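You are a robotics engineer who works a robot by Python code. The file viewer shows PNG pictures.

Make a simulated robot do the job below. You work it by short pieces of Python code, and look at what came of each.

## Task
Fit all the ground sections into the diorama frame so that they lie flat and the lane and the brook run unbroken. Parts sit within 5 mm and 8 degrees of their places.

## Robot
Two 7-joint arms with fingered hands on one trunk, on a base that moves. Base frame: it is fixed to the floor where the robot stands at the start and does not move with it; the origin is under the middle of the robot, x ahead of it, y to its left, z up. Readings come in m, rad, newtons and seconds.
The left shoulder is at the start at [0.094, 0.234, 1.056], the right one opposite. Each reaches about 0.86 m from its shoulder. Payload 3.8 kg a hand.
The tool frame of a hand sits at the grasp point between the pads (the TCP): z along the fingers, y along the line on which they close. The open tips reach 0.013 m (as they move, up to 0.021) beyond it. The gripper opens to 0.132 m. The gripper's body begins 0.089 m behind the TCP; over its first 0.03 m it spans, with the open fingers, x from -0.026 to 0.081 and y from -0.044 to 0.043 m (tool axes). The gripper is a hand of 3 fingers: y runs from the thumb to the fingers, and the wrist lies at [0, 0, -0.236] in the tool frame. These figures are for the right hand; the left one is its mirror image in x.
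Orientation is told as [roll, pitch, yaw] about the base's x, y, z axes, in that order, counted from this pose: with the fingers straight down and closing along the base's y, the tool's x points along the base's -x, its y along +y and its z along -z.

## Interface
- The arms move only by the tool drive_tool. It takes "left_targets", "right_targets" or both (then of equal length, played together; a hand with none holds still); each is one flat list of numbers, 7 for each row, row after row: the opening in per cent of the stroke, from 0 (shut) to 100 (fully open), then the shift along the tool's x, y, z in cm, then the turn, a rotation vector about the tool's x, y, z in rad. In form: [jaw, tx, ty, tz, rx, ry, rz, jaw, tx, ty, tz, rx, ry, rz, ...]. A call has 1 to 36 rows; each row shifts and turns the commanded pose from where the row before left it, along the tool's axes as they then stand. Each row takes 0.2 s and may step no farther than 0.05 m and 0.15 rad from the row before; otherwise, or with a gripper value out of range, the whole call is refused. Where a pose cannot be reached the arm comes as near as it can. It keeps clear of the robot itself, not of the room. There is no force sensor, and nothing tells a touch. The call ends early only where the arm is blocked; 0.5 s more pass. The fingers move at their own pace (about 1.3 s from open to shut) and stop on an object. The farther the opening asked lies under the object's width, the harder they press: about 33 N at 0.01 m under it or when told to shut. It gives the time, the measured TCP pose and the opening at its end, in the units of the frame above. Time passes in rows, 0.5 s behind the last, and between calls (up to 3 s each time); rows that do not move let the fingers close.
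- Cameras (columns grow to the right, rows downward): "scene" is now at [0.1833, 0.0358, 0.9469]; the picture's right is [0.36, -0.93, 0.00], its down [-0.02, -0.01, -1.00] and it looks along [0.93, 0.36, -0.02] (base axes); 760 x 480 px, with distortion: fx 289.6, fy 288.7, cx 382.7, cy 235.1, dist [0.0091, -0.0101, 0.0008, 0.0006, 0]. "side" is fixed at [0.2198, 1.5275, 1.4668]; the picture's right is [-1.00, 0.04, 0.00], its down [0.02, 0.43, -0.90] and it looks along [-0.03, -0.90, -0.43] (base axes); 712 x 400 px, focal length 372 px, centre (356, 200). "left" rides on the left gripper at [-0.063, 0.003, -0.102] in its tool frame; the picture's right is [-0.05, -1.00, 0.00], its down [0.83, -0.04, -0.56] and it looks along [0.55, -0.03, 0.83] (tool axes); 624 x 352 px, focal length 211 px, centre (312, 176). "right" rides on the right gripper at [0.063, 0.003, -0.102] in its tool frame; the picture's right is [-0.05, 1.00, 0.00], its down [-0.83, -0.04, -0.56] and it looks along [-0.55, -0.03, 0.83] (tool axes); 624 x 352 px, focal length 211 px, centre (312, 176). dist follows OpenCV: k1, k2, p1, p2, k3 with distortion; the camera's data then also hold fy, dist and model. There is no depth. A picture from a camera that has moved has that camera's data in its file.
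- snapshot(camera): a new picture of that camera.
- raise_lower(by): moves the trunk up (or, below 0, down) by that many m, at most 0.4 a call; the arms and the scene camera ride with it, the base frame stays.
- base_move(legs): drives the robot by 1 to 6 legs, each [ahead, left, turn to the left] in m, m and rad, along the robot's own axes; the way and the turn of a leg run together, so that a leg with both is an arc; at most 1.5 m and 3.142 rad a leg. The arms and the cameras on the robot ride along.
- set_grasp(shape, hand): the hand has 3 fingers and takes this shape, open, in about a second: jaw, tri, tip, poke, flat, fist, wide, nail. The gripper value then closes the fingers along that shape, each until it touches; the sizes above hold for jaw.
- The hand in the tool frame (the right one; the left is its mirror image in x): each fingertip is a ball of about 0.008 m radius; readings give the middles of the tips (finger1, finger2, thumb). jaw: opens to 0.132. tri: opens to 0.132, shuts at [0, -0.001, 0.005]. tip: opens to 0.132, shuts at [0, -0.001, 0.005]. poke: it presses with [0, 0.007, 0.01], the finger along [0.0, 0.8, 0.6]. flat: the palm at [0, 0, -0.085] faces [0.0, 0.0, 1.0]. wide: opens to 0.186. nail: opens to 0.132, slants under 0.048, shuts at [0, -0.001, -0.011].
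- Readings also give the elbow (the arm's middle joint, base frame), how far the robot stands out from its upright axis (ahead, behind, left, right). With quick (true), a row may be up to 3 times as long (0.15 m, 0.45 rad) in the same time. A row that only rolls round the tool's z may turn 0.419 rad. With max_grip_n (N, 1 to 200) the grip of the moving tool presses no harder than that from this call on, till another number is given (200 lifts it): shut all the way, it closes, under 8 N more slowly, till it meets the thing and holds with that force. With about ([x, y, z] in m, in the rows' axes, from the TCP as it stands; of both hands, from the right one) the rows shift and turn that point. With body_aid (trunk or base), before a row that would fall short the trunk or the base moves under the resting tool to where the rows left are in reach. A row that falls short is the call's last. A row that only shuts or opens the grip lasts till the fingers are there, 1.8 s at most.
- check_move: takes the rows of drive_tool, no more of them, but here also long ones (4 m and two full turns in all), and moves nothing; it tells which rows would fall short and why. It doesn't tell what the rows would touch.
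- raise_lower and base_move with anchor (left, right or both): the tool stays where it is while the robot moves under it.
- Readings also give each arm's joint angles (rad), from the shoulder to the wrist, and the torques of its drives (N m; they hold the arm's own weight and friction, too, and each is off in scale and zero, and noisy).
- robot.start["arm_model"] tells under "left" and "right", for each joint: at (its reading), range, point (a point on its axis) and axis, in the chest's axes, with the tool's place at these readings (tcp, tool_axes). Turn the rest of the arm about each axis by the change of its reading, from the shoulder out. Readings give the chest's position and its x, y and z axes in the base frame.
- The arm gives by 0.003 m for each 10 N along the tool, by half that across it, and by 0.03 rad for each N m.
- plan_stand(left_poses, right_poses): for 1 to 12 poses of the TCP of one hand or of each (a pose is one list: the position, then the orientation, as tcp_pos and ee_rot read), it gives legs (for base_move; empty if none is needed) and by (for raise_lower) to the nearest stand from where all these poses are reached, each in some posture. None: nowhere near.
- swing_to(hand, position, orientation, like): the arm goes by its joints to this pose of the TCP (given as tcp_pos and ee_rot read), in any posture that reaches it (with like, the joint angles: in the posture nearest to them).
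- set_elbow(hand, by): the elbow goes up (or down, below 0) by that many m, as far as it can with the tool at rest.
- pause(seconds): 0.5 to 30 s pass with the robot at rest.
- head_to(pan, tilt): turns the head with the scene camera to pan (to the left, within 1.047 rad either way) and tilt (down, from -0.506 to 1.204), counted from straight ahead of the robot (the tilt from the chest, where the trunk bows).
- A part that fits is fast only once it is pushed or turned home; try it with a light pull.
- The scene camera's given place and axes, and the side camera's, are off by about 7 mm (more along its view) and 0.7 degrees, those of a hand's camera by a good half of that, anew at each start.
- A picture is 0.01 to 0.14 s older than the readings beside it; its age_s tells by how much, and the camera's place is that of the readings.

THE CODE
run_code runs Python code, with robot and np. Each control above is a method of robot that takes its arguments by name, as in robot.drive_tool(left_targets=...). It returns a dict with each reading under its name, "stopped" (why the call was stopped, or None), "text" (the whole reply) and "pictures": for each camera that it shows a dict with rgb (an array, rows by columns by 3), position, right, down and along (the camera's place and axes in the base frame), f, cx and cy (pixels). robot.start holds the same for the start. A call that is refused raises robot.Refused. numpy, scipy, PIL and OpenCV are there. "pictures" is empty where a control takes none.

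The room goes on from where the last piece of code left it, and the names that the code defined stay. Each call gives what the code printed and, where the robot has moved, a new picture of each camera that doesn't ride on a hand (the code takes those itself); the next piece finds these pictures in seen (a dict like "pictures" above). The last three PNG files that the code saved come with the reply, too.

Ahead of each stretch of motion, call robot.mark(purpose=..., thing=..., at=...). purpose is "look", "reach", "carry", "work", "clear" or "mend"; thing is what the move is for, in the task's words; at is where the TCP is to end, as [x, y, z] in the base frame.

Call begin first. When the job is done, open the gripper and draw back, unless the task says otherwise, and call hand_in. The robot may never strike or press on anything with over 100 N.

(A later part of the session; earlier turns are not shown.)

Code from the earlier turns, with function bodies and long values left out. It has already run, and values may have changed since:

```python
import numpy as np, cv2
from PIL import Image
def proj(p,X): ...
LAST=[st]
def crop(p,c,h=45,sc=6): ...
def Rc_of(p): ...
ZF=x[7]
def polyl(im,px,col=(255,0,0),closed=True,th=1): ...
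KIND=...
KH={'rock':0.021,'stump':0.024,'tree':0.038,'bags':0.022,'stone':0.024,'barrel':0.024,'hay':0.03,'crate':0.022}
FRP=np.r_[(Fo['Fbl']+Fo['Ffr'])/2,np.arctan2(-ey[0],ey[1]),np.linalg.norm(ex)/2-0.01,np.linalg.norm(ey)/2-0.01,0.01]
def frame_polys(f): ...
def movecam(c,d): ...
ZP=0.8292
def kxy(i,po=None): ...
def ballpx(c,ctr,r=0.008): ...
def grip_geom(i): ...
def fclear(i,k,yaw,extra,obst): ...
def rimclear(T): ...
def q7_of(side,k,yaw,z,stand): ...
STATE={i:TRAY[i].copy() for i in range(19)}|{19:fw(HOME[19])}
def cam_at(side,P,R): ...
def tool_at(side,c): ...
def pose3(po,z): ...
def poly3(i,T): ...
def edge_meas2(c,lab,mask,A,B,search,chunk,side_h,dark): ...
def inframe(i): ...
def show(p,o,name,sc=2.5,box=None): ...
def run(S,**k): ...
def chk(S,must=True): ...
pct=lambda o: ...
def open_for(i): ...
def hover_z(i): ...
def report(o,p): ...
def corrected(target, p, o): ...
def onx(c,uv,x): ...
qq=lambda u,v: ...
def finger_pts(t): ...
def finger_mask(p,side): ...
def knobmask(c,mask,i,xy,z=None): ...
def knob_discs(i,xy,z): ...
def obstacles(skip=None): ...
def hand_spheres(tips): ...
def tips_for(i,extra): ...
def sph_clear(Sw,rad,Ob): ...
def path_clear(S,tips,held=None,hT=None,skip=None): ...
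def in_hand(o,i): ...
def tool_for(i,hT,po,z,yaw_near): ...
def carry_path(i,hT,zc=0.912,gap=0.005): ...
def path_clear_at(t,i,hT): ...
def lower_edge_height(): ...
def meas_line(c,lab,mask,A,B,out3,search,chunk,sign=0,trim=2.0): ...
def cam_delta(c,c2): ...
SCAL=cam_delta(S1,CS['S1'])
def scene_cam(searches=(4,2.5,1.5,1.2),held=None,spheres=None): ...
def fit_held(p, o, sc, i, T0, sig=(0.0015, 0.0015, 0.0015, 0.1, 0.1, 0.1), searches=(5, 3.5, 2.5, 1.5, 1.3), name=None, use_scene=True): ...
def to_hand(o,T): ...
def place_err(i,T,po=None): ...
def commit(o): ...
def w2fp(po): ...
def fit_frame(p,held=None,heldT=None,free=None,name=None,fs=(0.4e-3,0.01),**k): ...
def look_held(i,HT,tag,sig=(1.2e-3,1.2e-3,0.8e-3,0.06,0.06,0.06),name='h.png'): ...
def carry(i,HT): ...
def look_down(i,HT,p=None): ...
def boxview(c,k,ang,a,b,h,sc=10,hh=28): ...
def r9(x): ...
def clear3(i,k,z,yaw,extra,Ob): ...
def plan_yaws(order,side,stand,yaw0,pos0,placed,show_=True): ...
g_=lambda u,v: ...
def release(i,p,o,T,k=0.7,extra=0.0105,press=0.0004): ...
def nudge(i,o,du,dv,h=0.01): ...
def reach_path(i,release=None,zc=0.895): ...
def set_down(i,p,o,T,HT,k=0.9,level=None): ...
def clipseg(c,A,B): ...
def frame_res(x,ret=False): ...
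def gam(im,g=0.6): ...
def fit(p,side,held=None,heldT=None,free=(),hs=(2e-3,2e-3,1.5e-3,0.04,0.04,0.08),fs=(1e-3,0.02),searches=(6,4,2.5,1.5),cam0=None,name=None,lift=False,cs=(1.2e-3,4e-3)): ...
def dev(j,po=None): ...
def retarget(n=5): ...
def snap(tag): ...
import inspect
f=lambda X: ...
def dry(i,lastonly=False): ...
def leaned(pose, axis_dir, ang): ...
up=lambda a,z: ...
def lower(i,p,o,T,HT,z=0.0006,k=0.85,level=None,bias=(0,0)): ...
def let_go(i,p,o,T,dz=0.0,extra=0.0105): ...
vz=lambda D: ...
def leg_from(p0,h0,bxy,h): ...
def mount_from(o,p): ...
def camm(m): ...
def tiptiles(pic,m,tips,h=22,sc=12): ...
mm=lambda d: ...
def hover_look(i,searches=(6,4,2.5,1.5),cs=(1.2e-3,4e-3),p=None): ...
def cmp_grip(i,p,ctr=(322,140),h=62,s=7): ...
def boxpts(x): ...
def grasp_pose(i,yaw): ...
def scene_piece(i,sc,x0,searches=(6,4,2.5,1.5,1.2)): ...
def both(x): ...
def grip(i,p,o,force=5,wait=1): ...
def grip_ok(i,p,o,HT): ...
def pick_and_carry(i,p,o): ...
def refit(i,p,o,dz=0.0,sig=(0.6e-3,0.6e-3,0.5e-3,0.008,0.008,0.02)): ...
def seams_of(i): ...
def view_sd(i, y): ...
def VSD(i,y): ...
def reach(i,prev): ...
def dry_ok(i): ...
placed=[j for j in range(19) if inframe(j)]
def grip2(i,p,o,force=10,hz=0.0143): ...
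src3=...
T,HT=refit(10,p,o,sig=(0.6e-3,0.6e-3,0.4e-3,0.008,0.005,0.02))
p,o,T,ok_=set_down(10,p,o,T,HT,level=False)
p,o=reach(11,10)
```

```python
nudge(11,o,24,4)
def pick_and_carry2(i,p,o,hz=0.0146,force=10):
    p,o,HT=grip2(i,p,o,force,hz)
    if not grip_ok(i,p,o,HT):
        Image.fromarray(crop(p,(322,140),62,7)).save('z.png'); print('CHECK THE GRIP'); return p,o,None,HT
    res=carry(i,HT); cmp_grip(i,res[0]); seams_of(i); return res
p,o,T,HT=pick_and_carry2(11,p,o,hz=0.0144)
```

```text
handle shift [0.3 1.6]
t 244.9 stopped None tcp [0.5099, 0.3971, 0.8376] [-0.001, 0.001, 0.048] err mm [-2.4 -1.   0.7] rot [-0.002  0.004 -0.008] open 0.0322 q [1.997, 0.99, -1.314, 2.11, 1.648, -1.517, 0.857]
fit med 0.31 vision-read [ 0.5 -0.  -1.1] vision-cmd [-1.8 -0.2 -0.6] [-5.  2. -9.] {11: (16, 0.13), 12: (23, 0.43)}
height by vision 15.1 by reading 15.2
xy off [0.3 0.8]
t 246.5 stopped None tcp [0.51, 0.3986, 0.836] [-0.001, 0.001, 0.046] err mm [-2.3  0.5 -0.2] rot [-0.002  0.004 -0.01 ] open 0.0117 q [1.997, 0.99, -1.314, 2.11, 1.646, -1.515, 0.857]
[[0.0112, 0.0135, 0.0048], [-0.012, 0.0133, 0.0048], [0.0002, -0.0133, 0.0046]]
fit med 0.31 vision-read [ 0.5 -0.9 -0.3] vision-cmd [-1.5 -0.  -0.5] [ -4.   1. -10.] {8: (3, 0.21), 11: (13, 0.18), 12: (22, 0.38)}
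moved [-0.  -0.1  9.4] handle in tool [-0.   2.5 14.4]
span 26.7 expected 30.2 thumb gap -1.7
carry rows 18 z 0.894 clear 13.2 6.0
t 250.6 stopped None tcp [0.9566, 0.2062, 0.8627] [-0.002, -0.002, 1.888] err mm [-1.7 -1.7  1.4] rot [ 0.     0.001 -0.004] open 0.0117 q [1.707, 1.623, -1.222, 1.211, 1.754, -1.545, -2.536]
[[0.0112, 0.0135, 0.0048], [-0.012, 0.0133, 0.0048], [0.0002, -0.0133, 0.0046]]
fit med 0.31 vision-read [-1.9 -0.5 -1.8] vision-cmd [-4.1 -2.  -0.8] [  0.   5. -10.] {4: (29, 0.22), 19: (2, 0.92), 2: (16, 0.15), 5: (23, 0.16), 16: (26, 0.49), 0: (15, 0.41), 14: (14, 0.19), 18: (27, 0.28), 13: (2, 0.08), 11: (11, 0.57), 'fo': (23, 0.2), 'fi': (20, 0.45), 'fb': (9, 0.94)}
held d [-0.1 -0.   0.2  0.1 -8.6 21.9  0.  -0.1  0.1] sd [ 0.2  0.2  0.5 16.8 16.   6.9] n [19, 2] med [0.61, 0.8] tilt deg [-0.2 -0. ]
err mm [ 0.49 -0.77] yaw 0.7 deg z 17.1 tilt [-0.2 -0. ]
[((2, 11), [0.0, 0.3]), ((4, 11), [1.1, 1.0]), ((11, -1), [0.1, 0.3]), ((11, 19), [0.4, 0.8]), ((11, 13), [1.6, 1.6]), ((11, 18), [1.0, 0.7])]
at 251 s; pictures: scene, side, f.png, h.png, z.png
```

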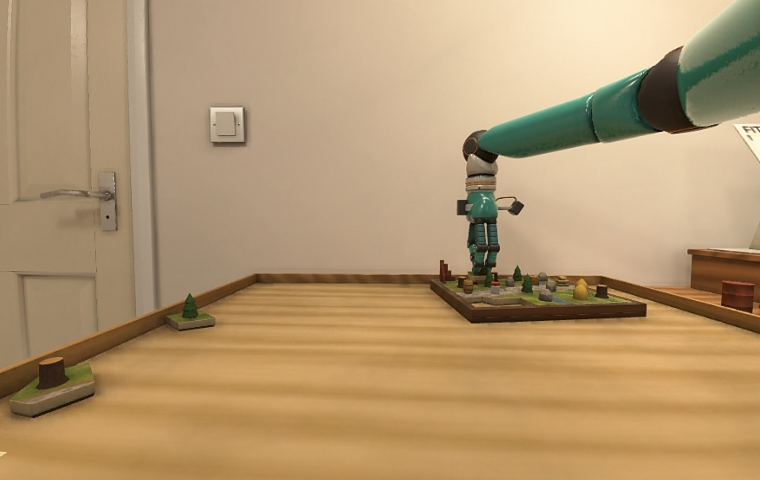

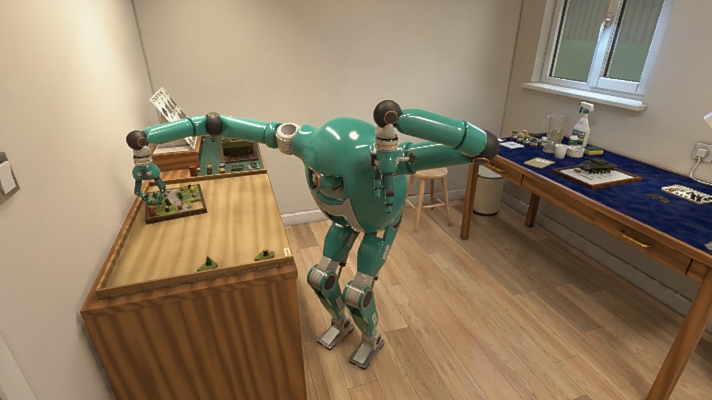

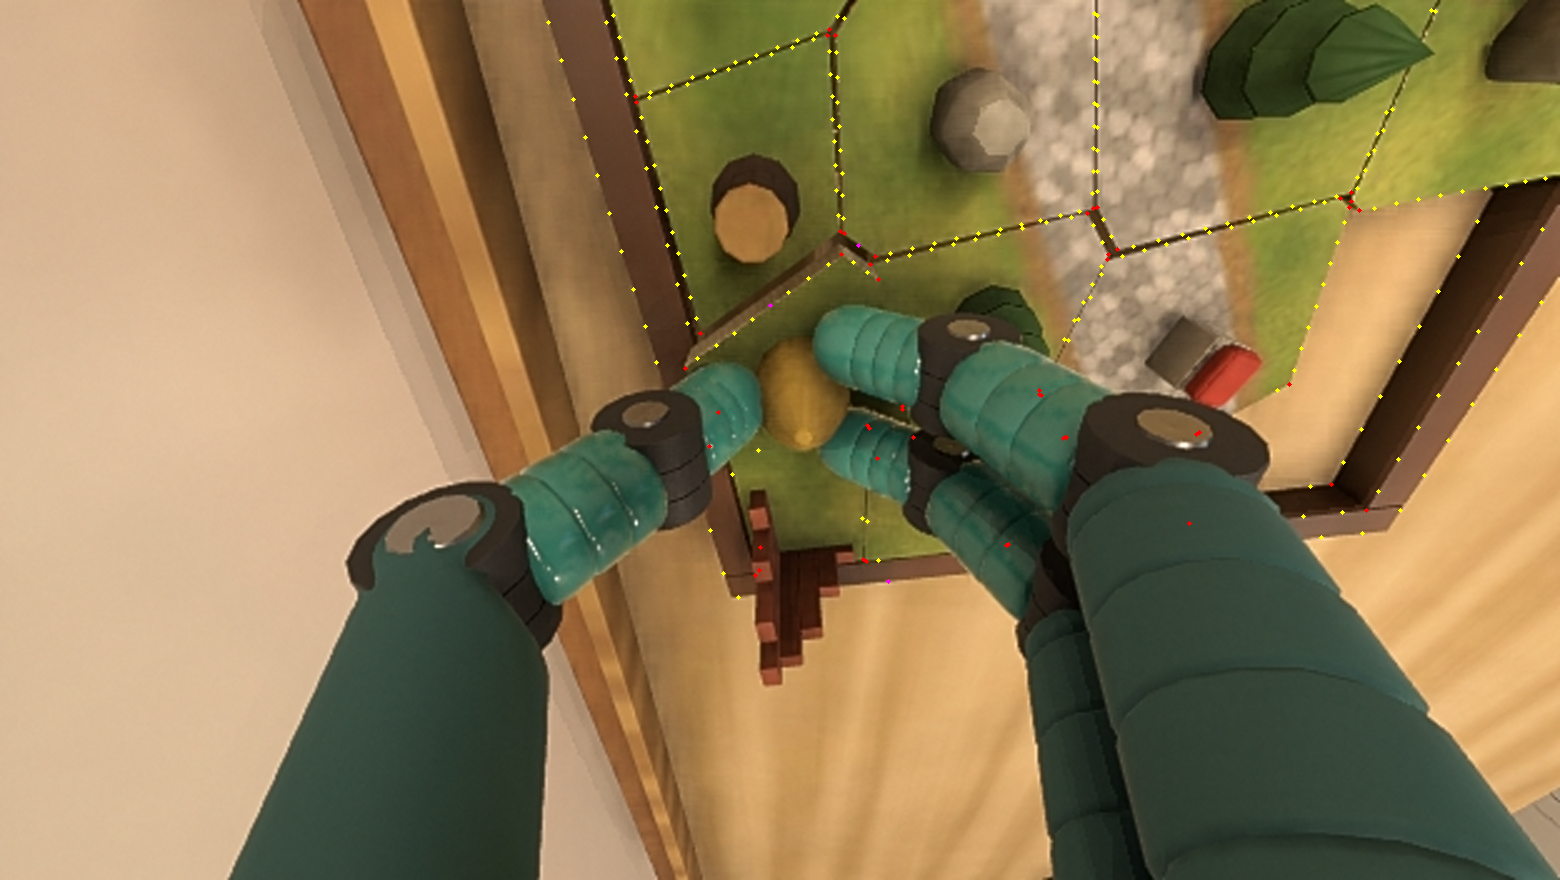

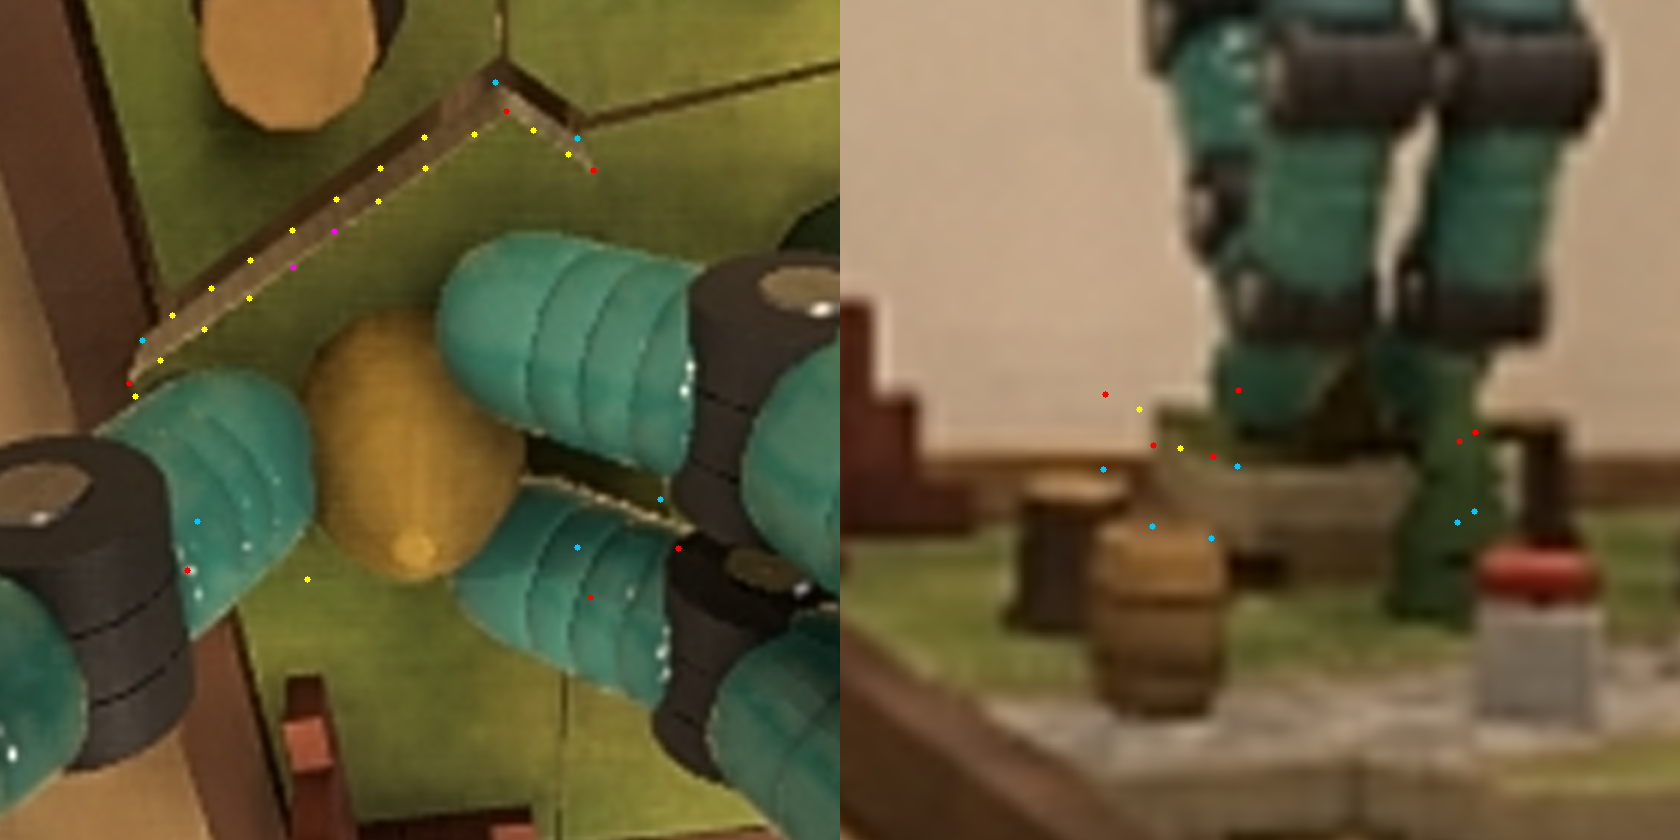

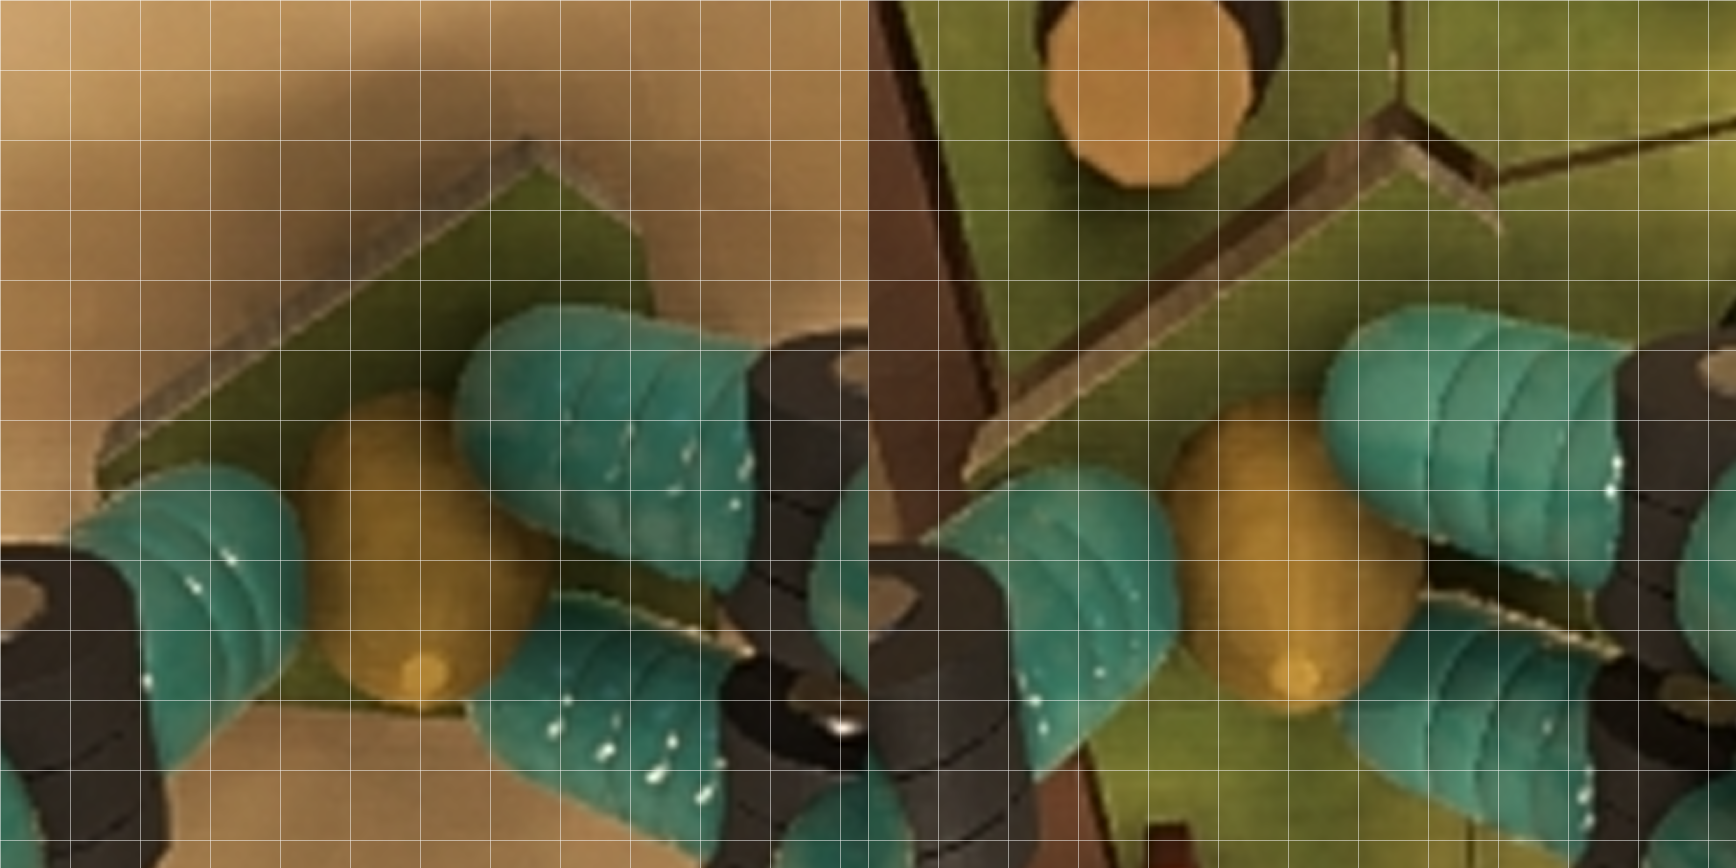

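```python
sc=scene_cam(held=11); print((sc['d']*1e3).round(1),sc['med'])
ctr=np.array([490,285]); im=crop(sc,ctr,60,12).copy(); f=lambda X:(proj(sc,X)-ctr+60)*12
polyl(im,f(np.c_[frame_polys(FRP)[0],np.full(4,ZF)]),(255,0,0))
polyl(im,f(poly3(11,T)),(0,255,255))
for j in placed+[10]:
    k=kxy(j,STATE[j]); a_,b_=f(np.array([np.r_[k,ZP],np.r_[k,ZP+KH[KIND[j]]]])); cv2.line(im,tuple(a_.astype(int)),tuple(b_.astype(int)),(255,255,0),1)
for s_ in hand_spheres(LAST[0]['right_fingertips'])[::8]: polyl(im,(ballpx(sc,o['R']@s_[:3]+o['P'],0.008)-ctr+60)*12,(255,0,255))
Image.fromarray(im[300:1200]).save('z.png')
```

```text
[ -3.    3.1   0.   -1.7   2.4 -14.5] 0.9982745381078724
at 251 s; pictures: z.png
```

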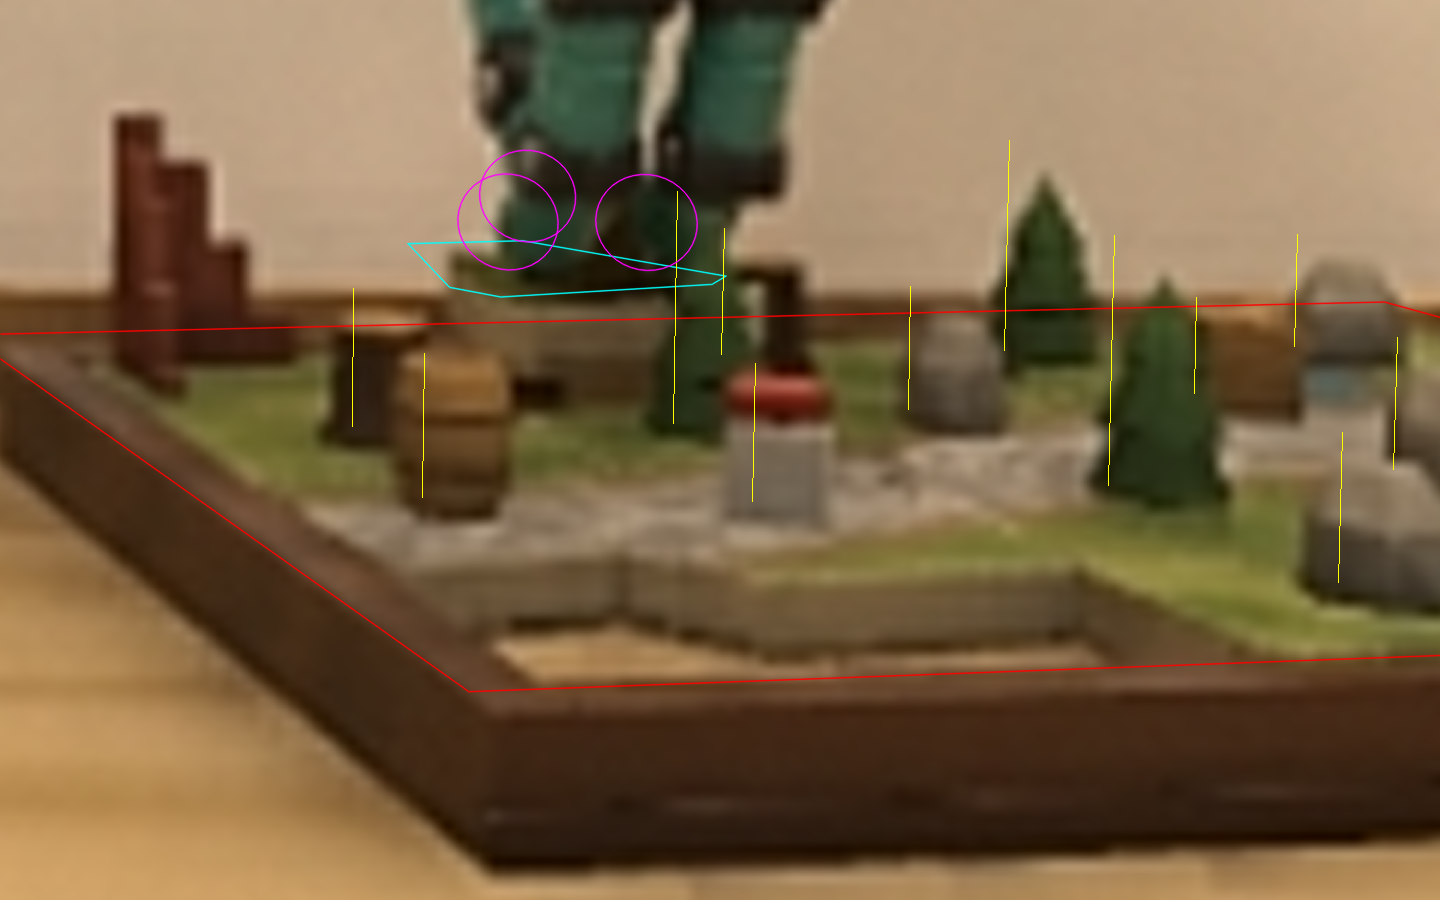

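```python
scene_cam_fit=scene_cam
def scene_cam(searches=None,held=None):
    s=dict(robot.snapshot(camera='scene')['pictures']['scene']); Ra=Rc_of(s); Rb=Ra@SCAL[1]
    c=movecam(s|dict(position=s['position']+Ra@SCAL[0],right=Rb[:,0],down=Rb[:,1],along=Rb[:,2]),np.array([0.8,-0.4,0.2,-1.0,0.5,-0.1])*1e-3); c['d']=np.zeros(6); c['med']=0; return c
T,HT=refit(11,p,o,sig=(0.6e-3,0.6e-3,0.4e-3,0.008,0.008,0.025))
p,o,T,ok_=set_down(11,p,o,T,HT,level=False); print(dev(11))
```

```text
as gripped err mm [ 0.56 -0.74] yaw -0.6 deg z 16.9 tilt [ 0.3 -0. ]
held d [-0.1  0.   0.1 -0.6 -2.2 22.7  0.  -0.3  0.1] sd [0.1 0.2 0.3 6.9 6.8 3.9] n [19, 2] med [0.66, 0.78] tilt deg [0.2 0. ]
err mm [ 0.45 -0.74] yaw 0.7 deg z 17.0 tilt [0.2 0. ]
tightest seams [((2, 11), [-0.0, 0.2]), ((6, 12), [-0.0, 0.3]), ((11, -1), [0.0, 0.3]), ((12, -2), [0.1, 0.2]), ((8, -2), [0.2, 0.5])]
t 251.8 stopped None tcp [0.9548, 0.2082, 0.8431] [-0.002, -0.004, 1.877] err mm [-2.9 -0.1 -1.3] rot [ 0.002  0.002 -0.002] open 0.0117 q [1.67, 1.618, -1.225, 1.222, 1.758, -1.503, -2.522]
[[0.0112, 0.0135, 0.0048], [-0.012, 0.0133, 0.0048], [0.0002, -0.0133, 0.0046]]
fit med 0.21 vision-read [-1.5 -1.  -0.7] vision-cmd [-4.3 -1.5 -0.9] [ 0.  3. -6.] {4: (33, 0.22), 19: (3, 0.92), 2: (15, 0.08), 5: (23, 0.22), 16: (27, 0.45), 0: (10, 0.18), 14: (14, 0.07), 18: (40, 0.21), 13: (4, 0.29), 11: (9, 0.13), 'fo': (22, 0.21), 'fi': (19, 0.28), 'fb': (10, 0.79)}
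in hand [ 0.   0.1 -0.  -0.1  0.2  6.4] err mm [-0.02  0.36] yaw -0.1 deg z 0.0 tilt [0. 0.] others {4: [-0.3, 0.0, 0.6], 2: [-0.4, 0.0, 0.2], 5: [-0.3, 0.0, 0.7], 16: [-0.4, 0.0, -0.7], 0: [-0.2, -0.0, 6.7], 13: [0.1, 0.2, 0.2]}
t 253.1 stopped None tcp [0.9548, 0.2083, 0.8431] [-0.002, -0.004, 1.877] err mm [-2.9 -0.  -0.9] rot [ 0.002  0.002 -0.002] open 0.0212 q [1.67, 1.618, -1.225, 1.222, 1.758, -1.503, -2.522]
[[0.0122, 0.0181, 0.0052], [-0.0123, 0.019, 0.0055], [-0.0001, -0.0195, 0.0038]]
fit med 0.21 vision-read [-1.6 -1.  -0.6] vision-cmd [-4.4 -1.5 -0.3] [-1.  2. -7.] {4: (33, 0.24), 19: (10, 0.79), 2: (17, 0.08), 5: (23, 0.17), 16: (27, 0.43), 0: (10, 0.18), 14: (14, 0.04), 18: (40, 0.22), 13: (7, 0.35), 11: (13, 0.34), 'fo': (23, 0.13), 'fi': (17, 0.18), 'fb': (9, 0.63)}
rest err mm [-0.05  0.21] yaw 0.2 deg z 0.0 tilt [0. 0.]
tightest seams [((6, 12), [-0.0, 0.3]), ((8, -2), [0.0, 0.4]), ((5, 8), [0.1, 1.2]), ((12, -2), [0.1, 0.2]), ((0, 8), [0.2, 0.6])]
[0.1, 0.2, 0.8]
at 253 s; pictures: scene, side, h.png, f.png, r.png
```

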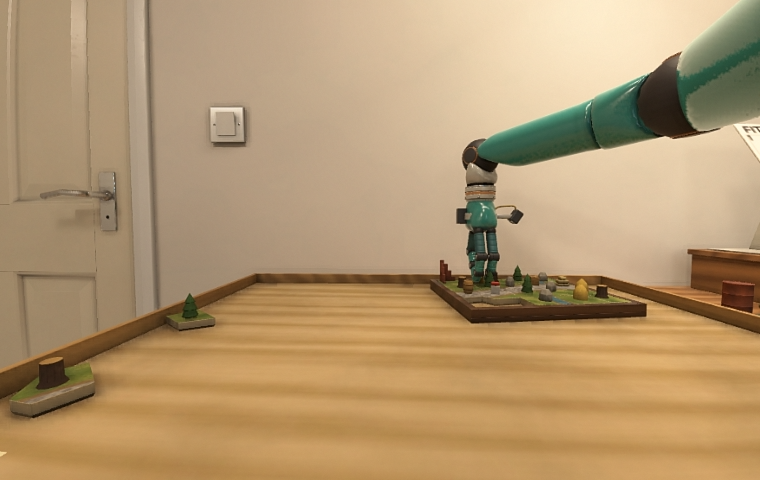

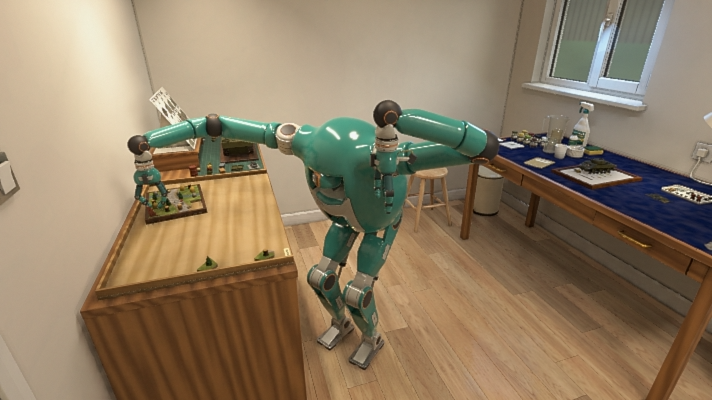

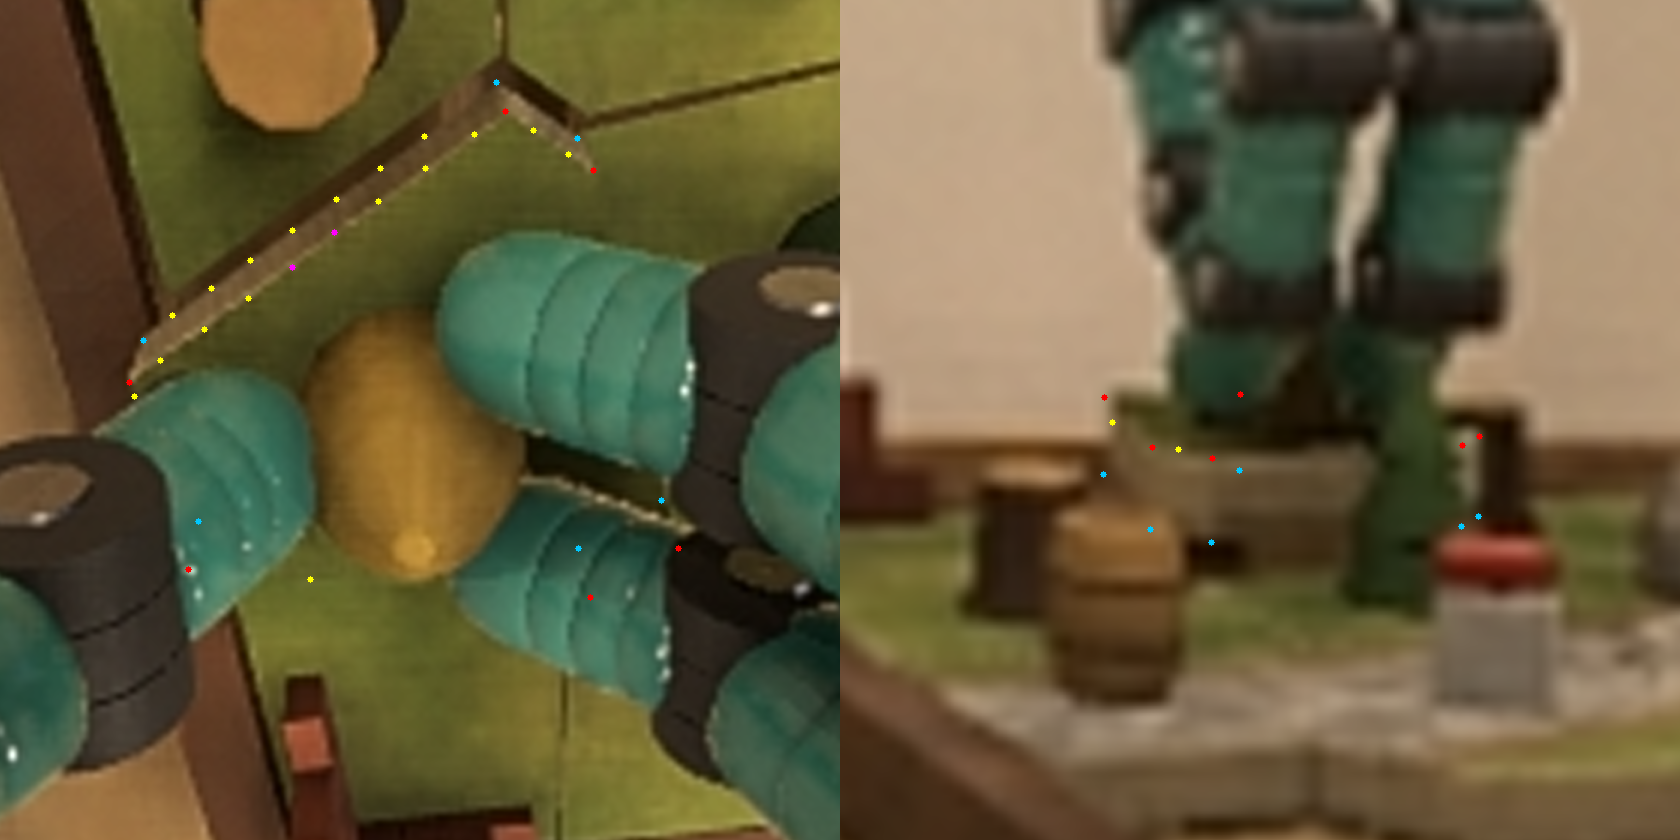

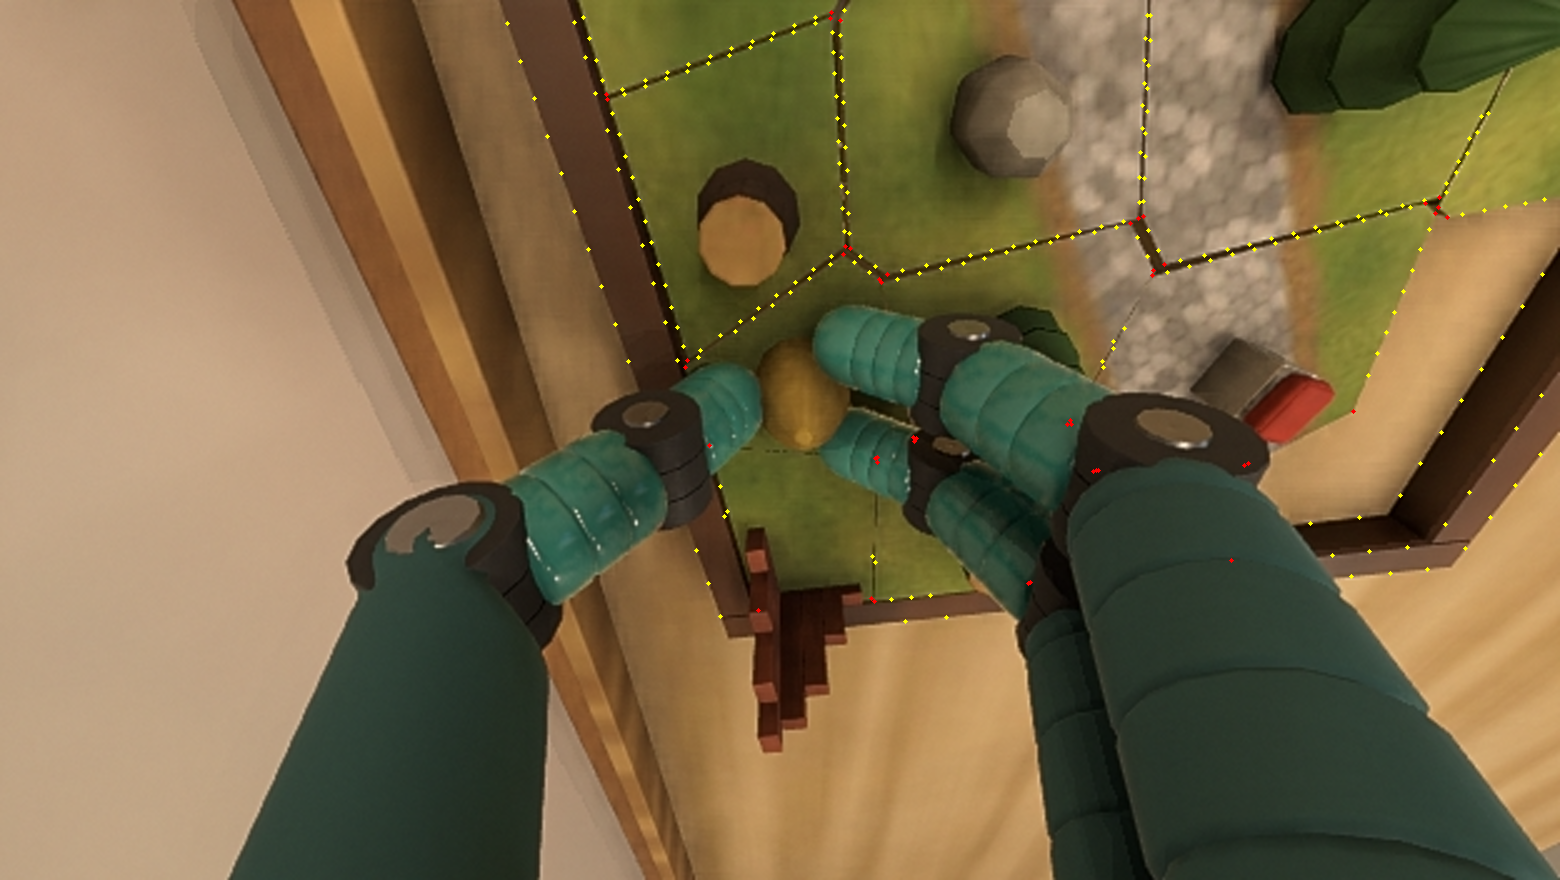

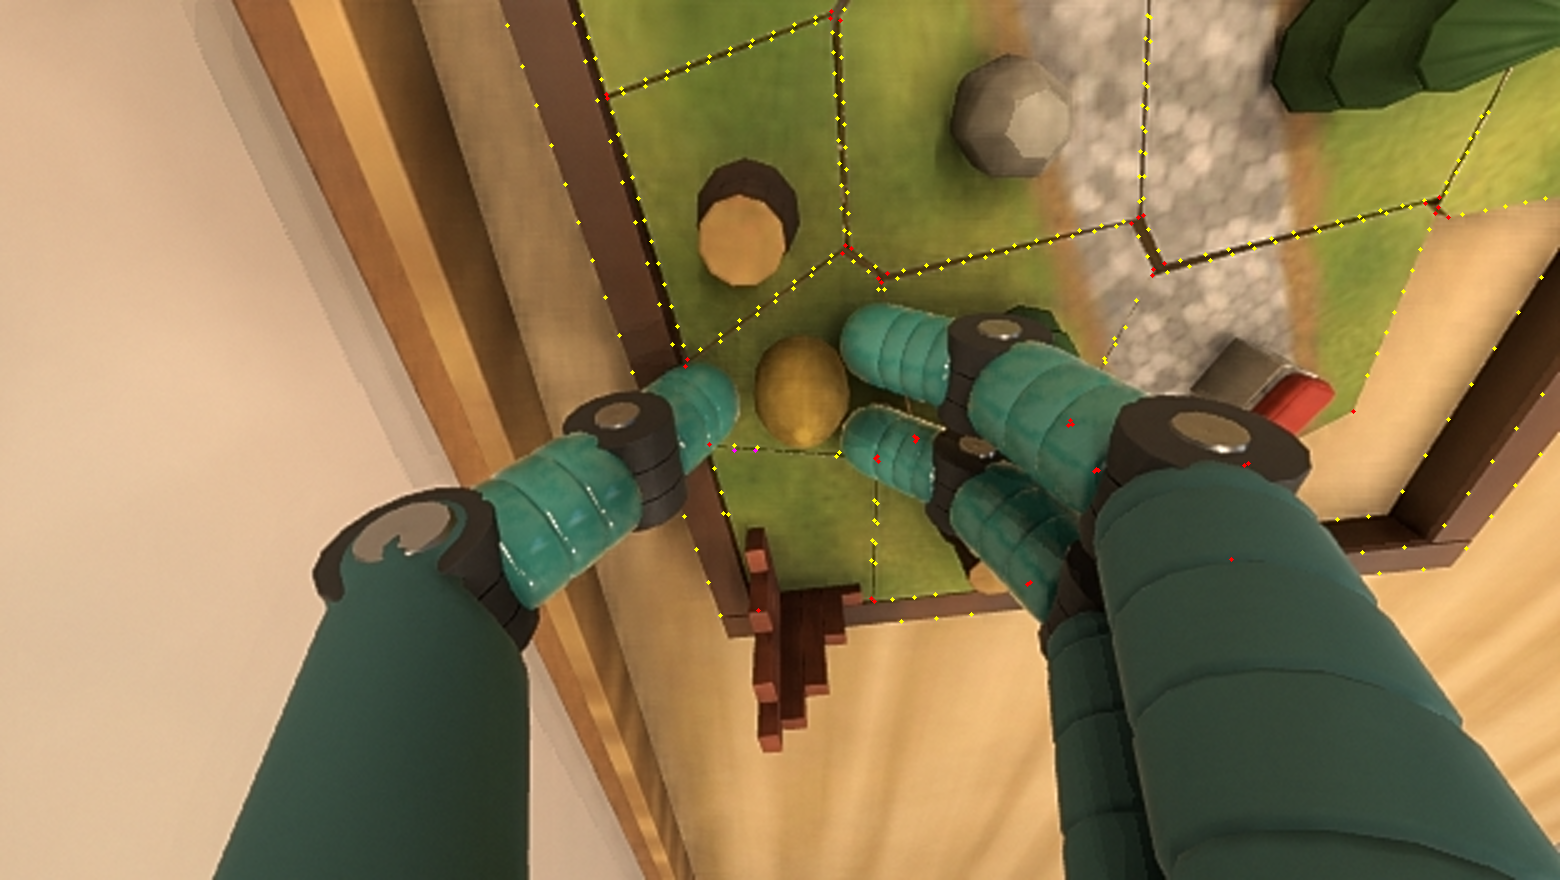

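```python
assert dry_ok(8)
i=8; p,o=reach(8,11)
```

```text
8 every row is in reach
reach rows 15 z 0.895 clear 10.8
t 256.6 stopped None tcp [0.6297, 0.588, 0.8763] [0.002, -0.002, 1.918] err mm [-2.7  1.3 -0.8] rot [ 0.001  0.003 -0.007] open 0.0253 q [2.084, 0.613, -1.241, 0.981, 1.588, -1.674, -1.751]
fit med 0.25 vision-read [ 0.4 -2.3 -1.8] vision-cmd [-1.8 -0.5 -1.5] [-1.  4. -7.] {8: (23, 0.21), 12: (22, 0.3)}
section off by [-0.2  0.5  2.7]
at 257 s; pictures: scene, side, f.png, k.png
```

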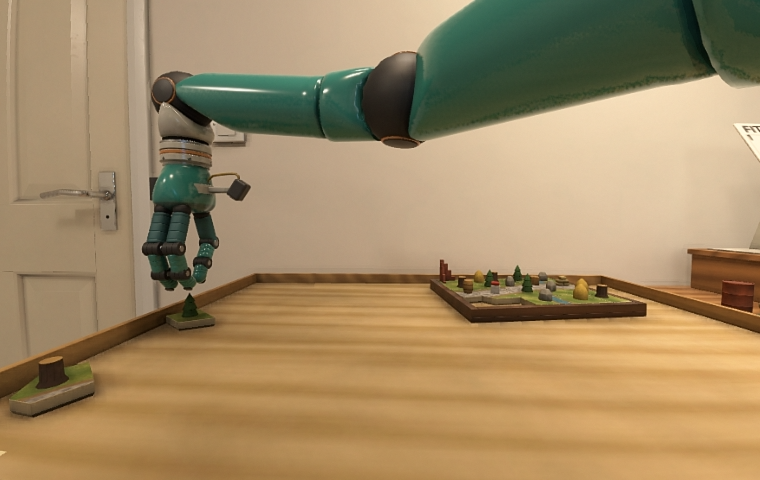

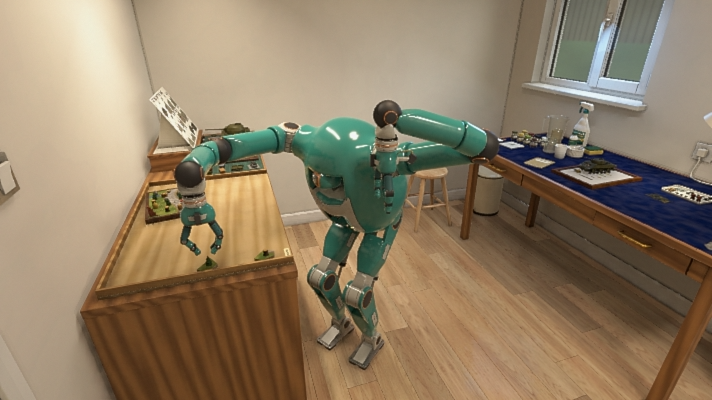

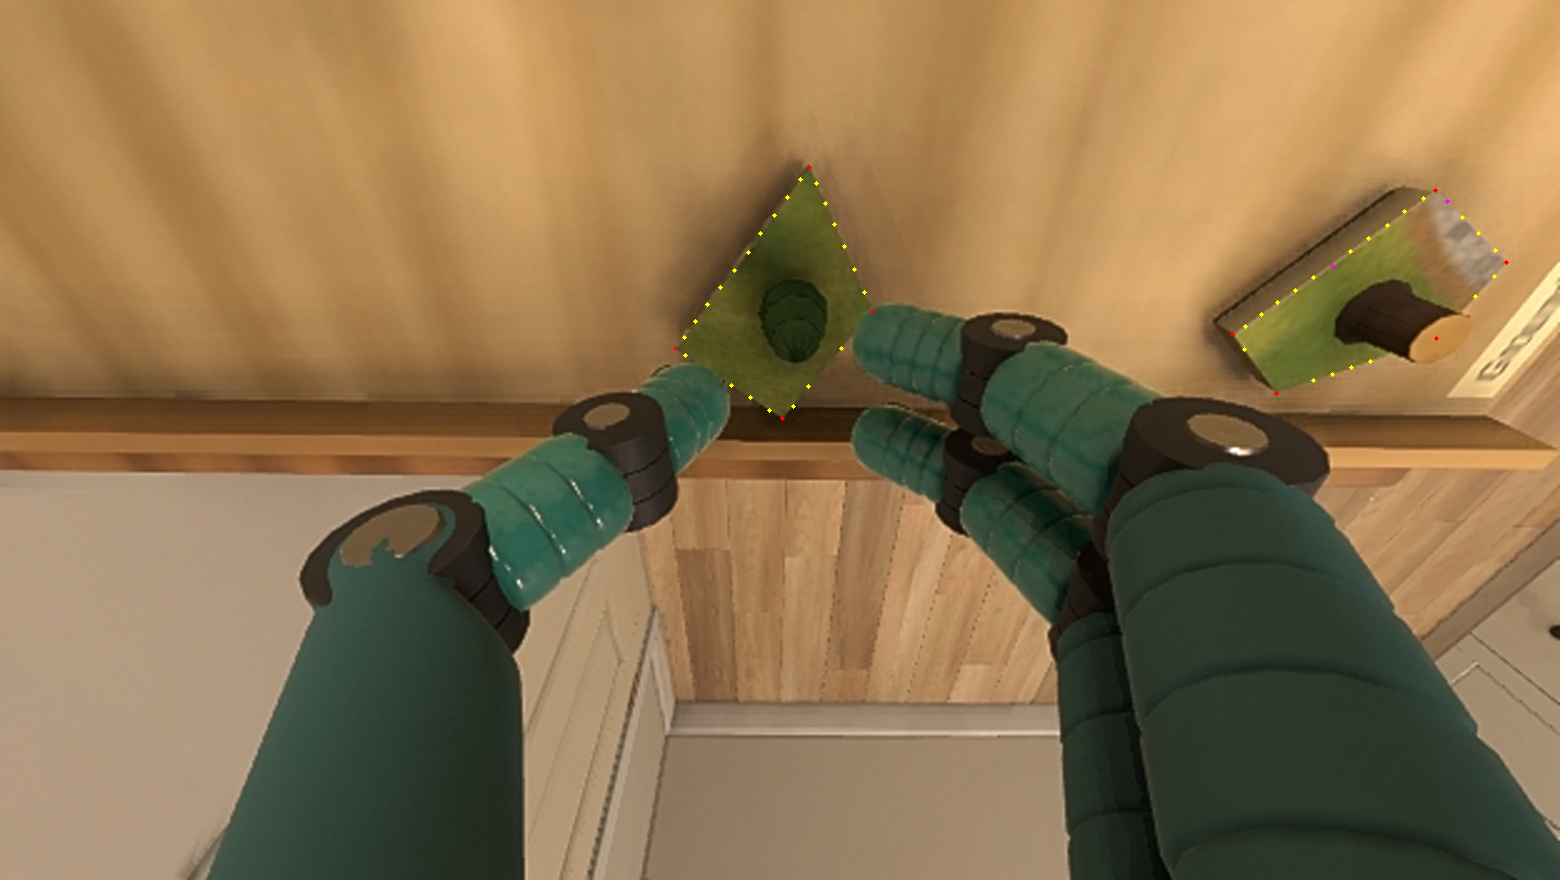

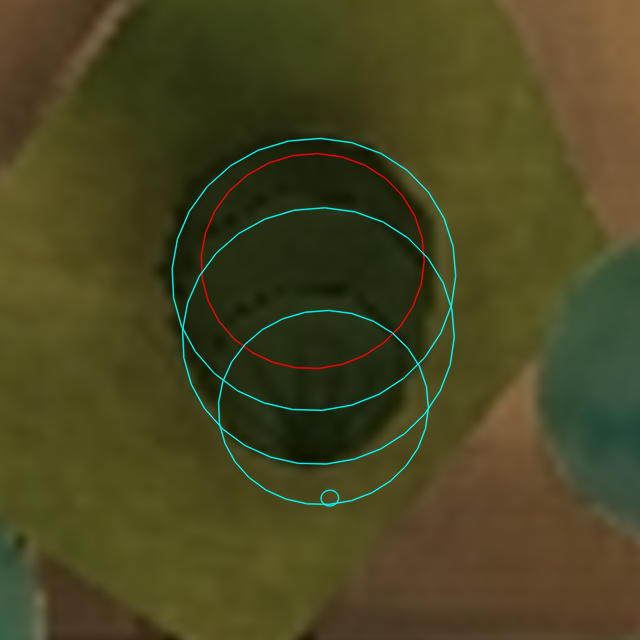

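```python
nudge(8,o,-13,-6,h=0.003)
p,o,T,HT=pick_and_carry2(8,p,o,hz=0.0148,force=8)
```

```text
handle shift [ 1.  -0.1]
t 257.7 stopped None tcp [0.6317, 0.586, 0.8361] [-0.005, 0.0, 1.926] err mm [-1.2 -1.1 -1.8] rot [ 0.001 -0.001 -0.006] open 0.0253 q [2.026, 0.606, -1.279, 1.004, 1.567, -1.597, -1.747]
fit med 0.36 vision-read [-0.8 -0.2 -0.4] vision-cmd [-2.1 -0.6 -1.4] [ 1. -2. -6.] {8: (20, 0.56), 12: (19, 0.25)}
height by vision 15.2 by reading 14.6
xy off [ 0.  -0.2]
t 259.1 stopped None tcp [0.6317, 0.586, 0.8362] [-0.005, 0.0, 1.926] err mm [-1.2 -1.1 -1.7] rot [ 0.001 -0.001 -0.006] open 0.0067 q [2.026, 0.606, -1.278, 1.005, 1.569, -1.599, -1.747]
[[0.0112, 0.0135, 0.0048], [-0.0118, 0.0109, 0.0067], [0.0, -0.0119, 0.0037]]
fit med 0.31 vision-read [-0.8 -0.4 -0.9] vision-cmd [-2.  -0.8 -1.9] [ 1. -0. -7.] {8: (20, 0.31), 12: (19, 0.34)}
moved [-0.9 -0.6 57.4] handle in tool [ 0.5  3.5 14.7]
span 24.1 expected 23.7 thumb gap 0.5
carry rows 21 z 0.894 clear 16.2 17.8
t 263.7 stopped None tcp [0.8138, 0.1622, 0.8613] [-0.008, 0.0, -0.475] err mm [-2.4 -0.1 -0.3] rot [-0.003  0.002 -0.002] open 0.0068 q [1.662, 1.991, -1.257, 1.951, 1.833, -1.388, 0.188]
[[0.0119, 0.0118, 0.0051], [-0.0118, 0.0109, 0.0067], [0.0, -0.0119, 0.0037]]
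fit med 0.24 vision-read [-2.2 -0.7 -0.9] vision-cmd [-4.2 -1.2 -1.1] [-2. -0. -5.] {4: (2, 0.62), 5: (1, 0.43), 16: (6, 0.85), 17: (5, 0.11), 0: (4, 0.1), 6: (16, 0.25), 1: (2, 0.56), 3: (5, 0.25), 15: (5, 0.17), 14: (3, 0.75), 18: (1, 0.25), 13: (7, 0.06), 9: (6, 0.8), 7: (4, 0.67), 10: (3, 0.27), 8: (18, 0.19), 'fo': (21, 0.19), 'fi': (13, 0.19), 'fb': (5, 1.04)}
held d [  0.3   0.3   0.2 -20.3  51.3  15.4   0.1   0.2   0.2] sd [0.1 0.1 0.3 8.8 6.6 2.2] n [29, 6] med [0.21, 0.83] tilt deg [2.9 1.3]
err mm [0.43 0.03] yaw 0.6 deg z 16.9 tilt [2.9 1.3]
[((0, 8), [0.2, 0.6]), ((5, 8), [0.1, 1.2]), ((8, -2), [0.0, 0.4]), ((8, 12), [0.3, 0.4])]
at 264 s; pictures: scene, side, f.png, h.png, z.png
```

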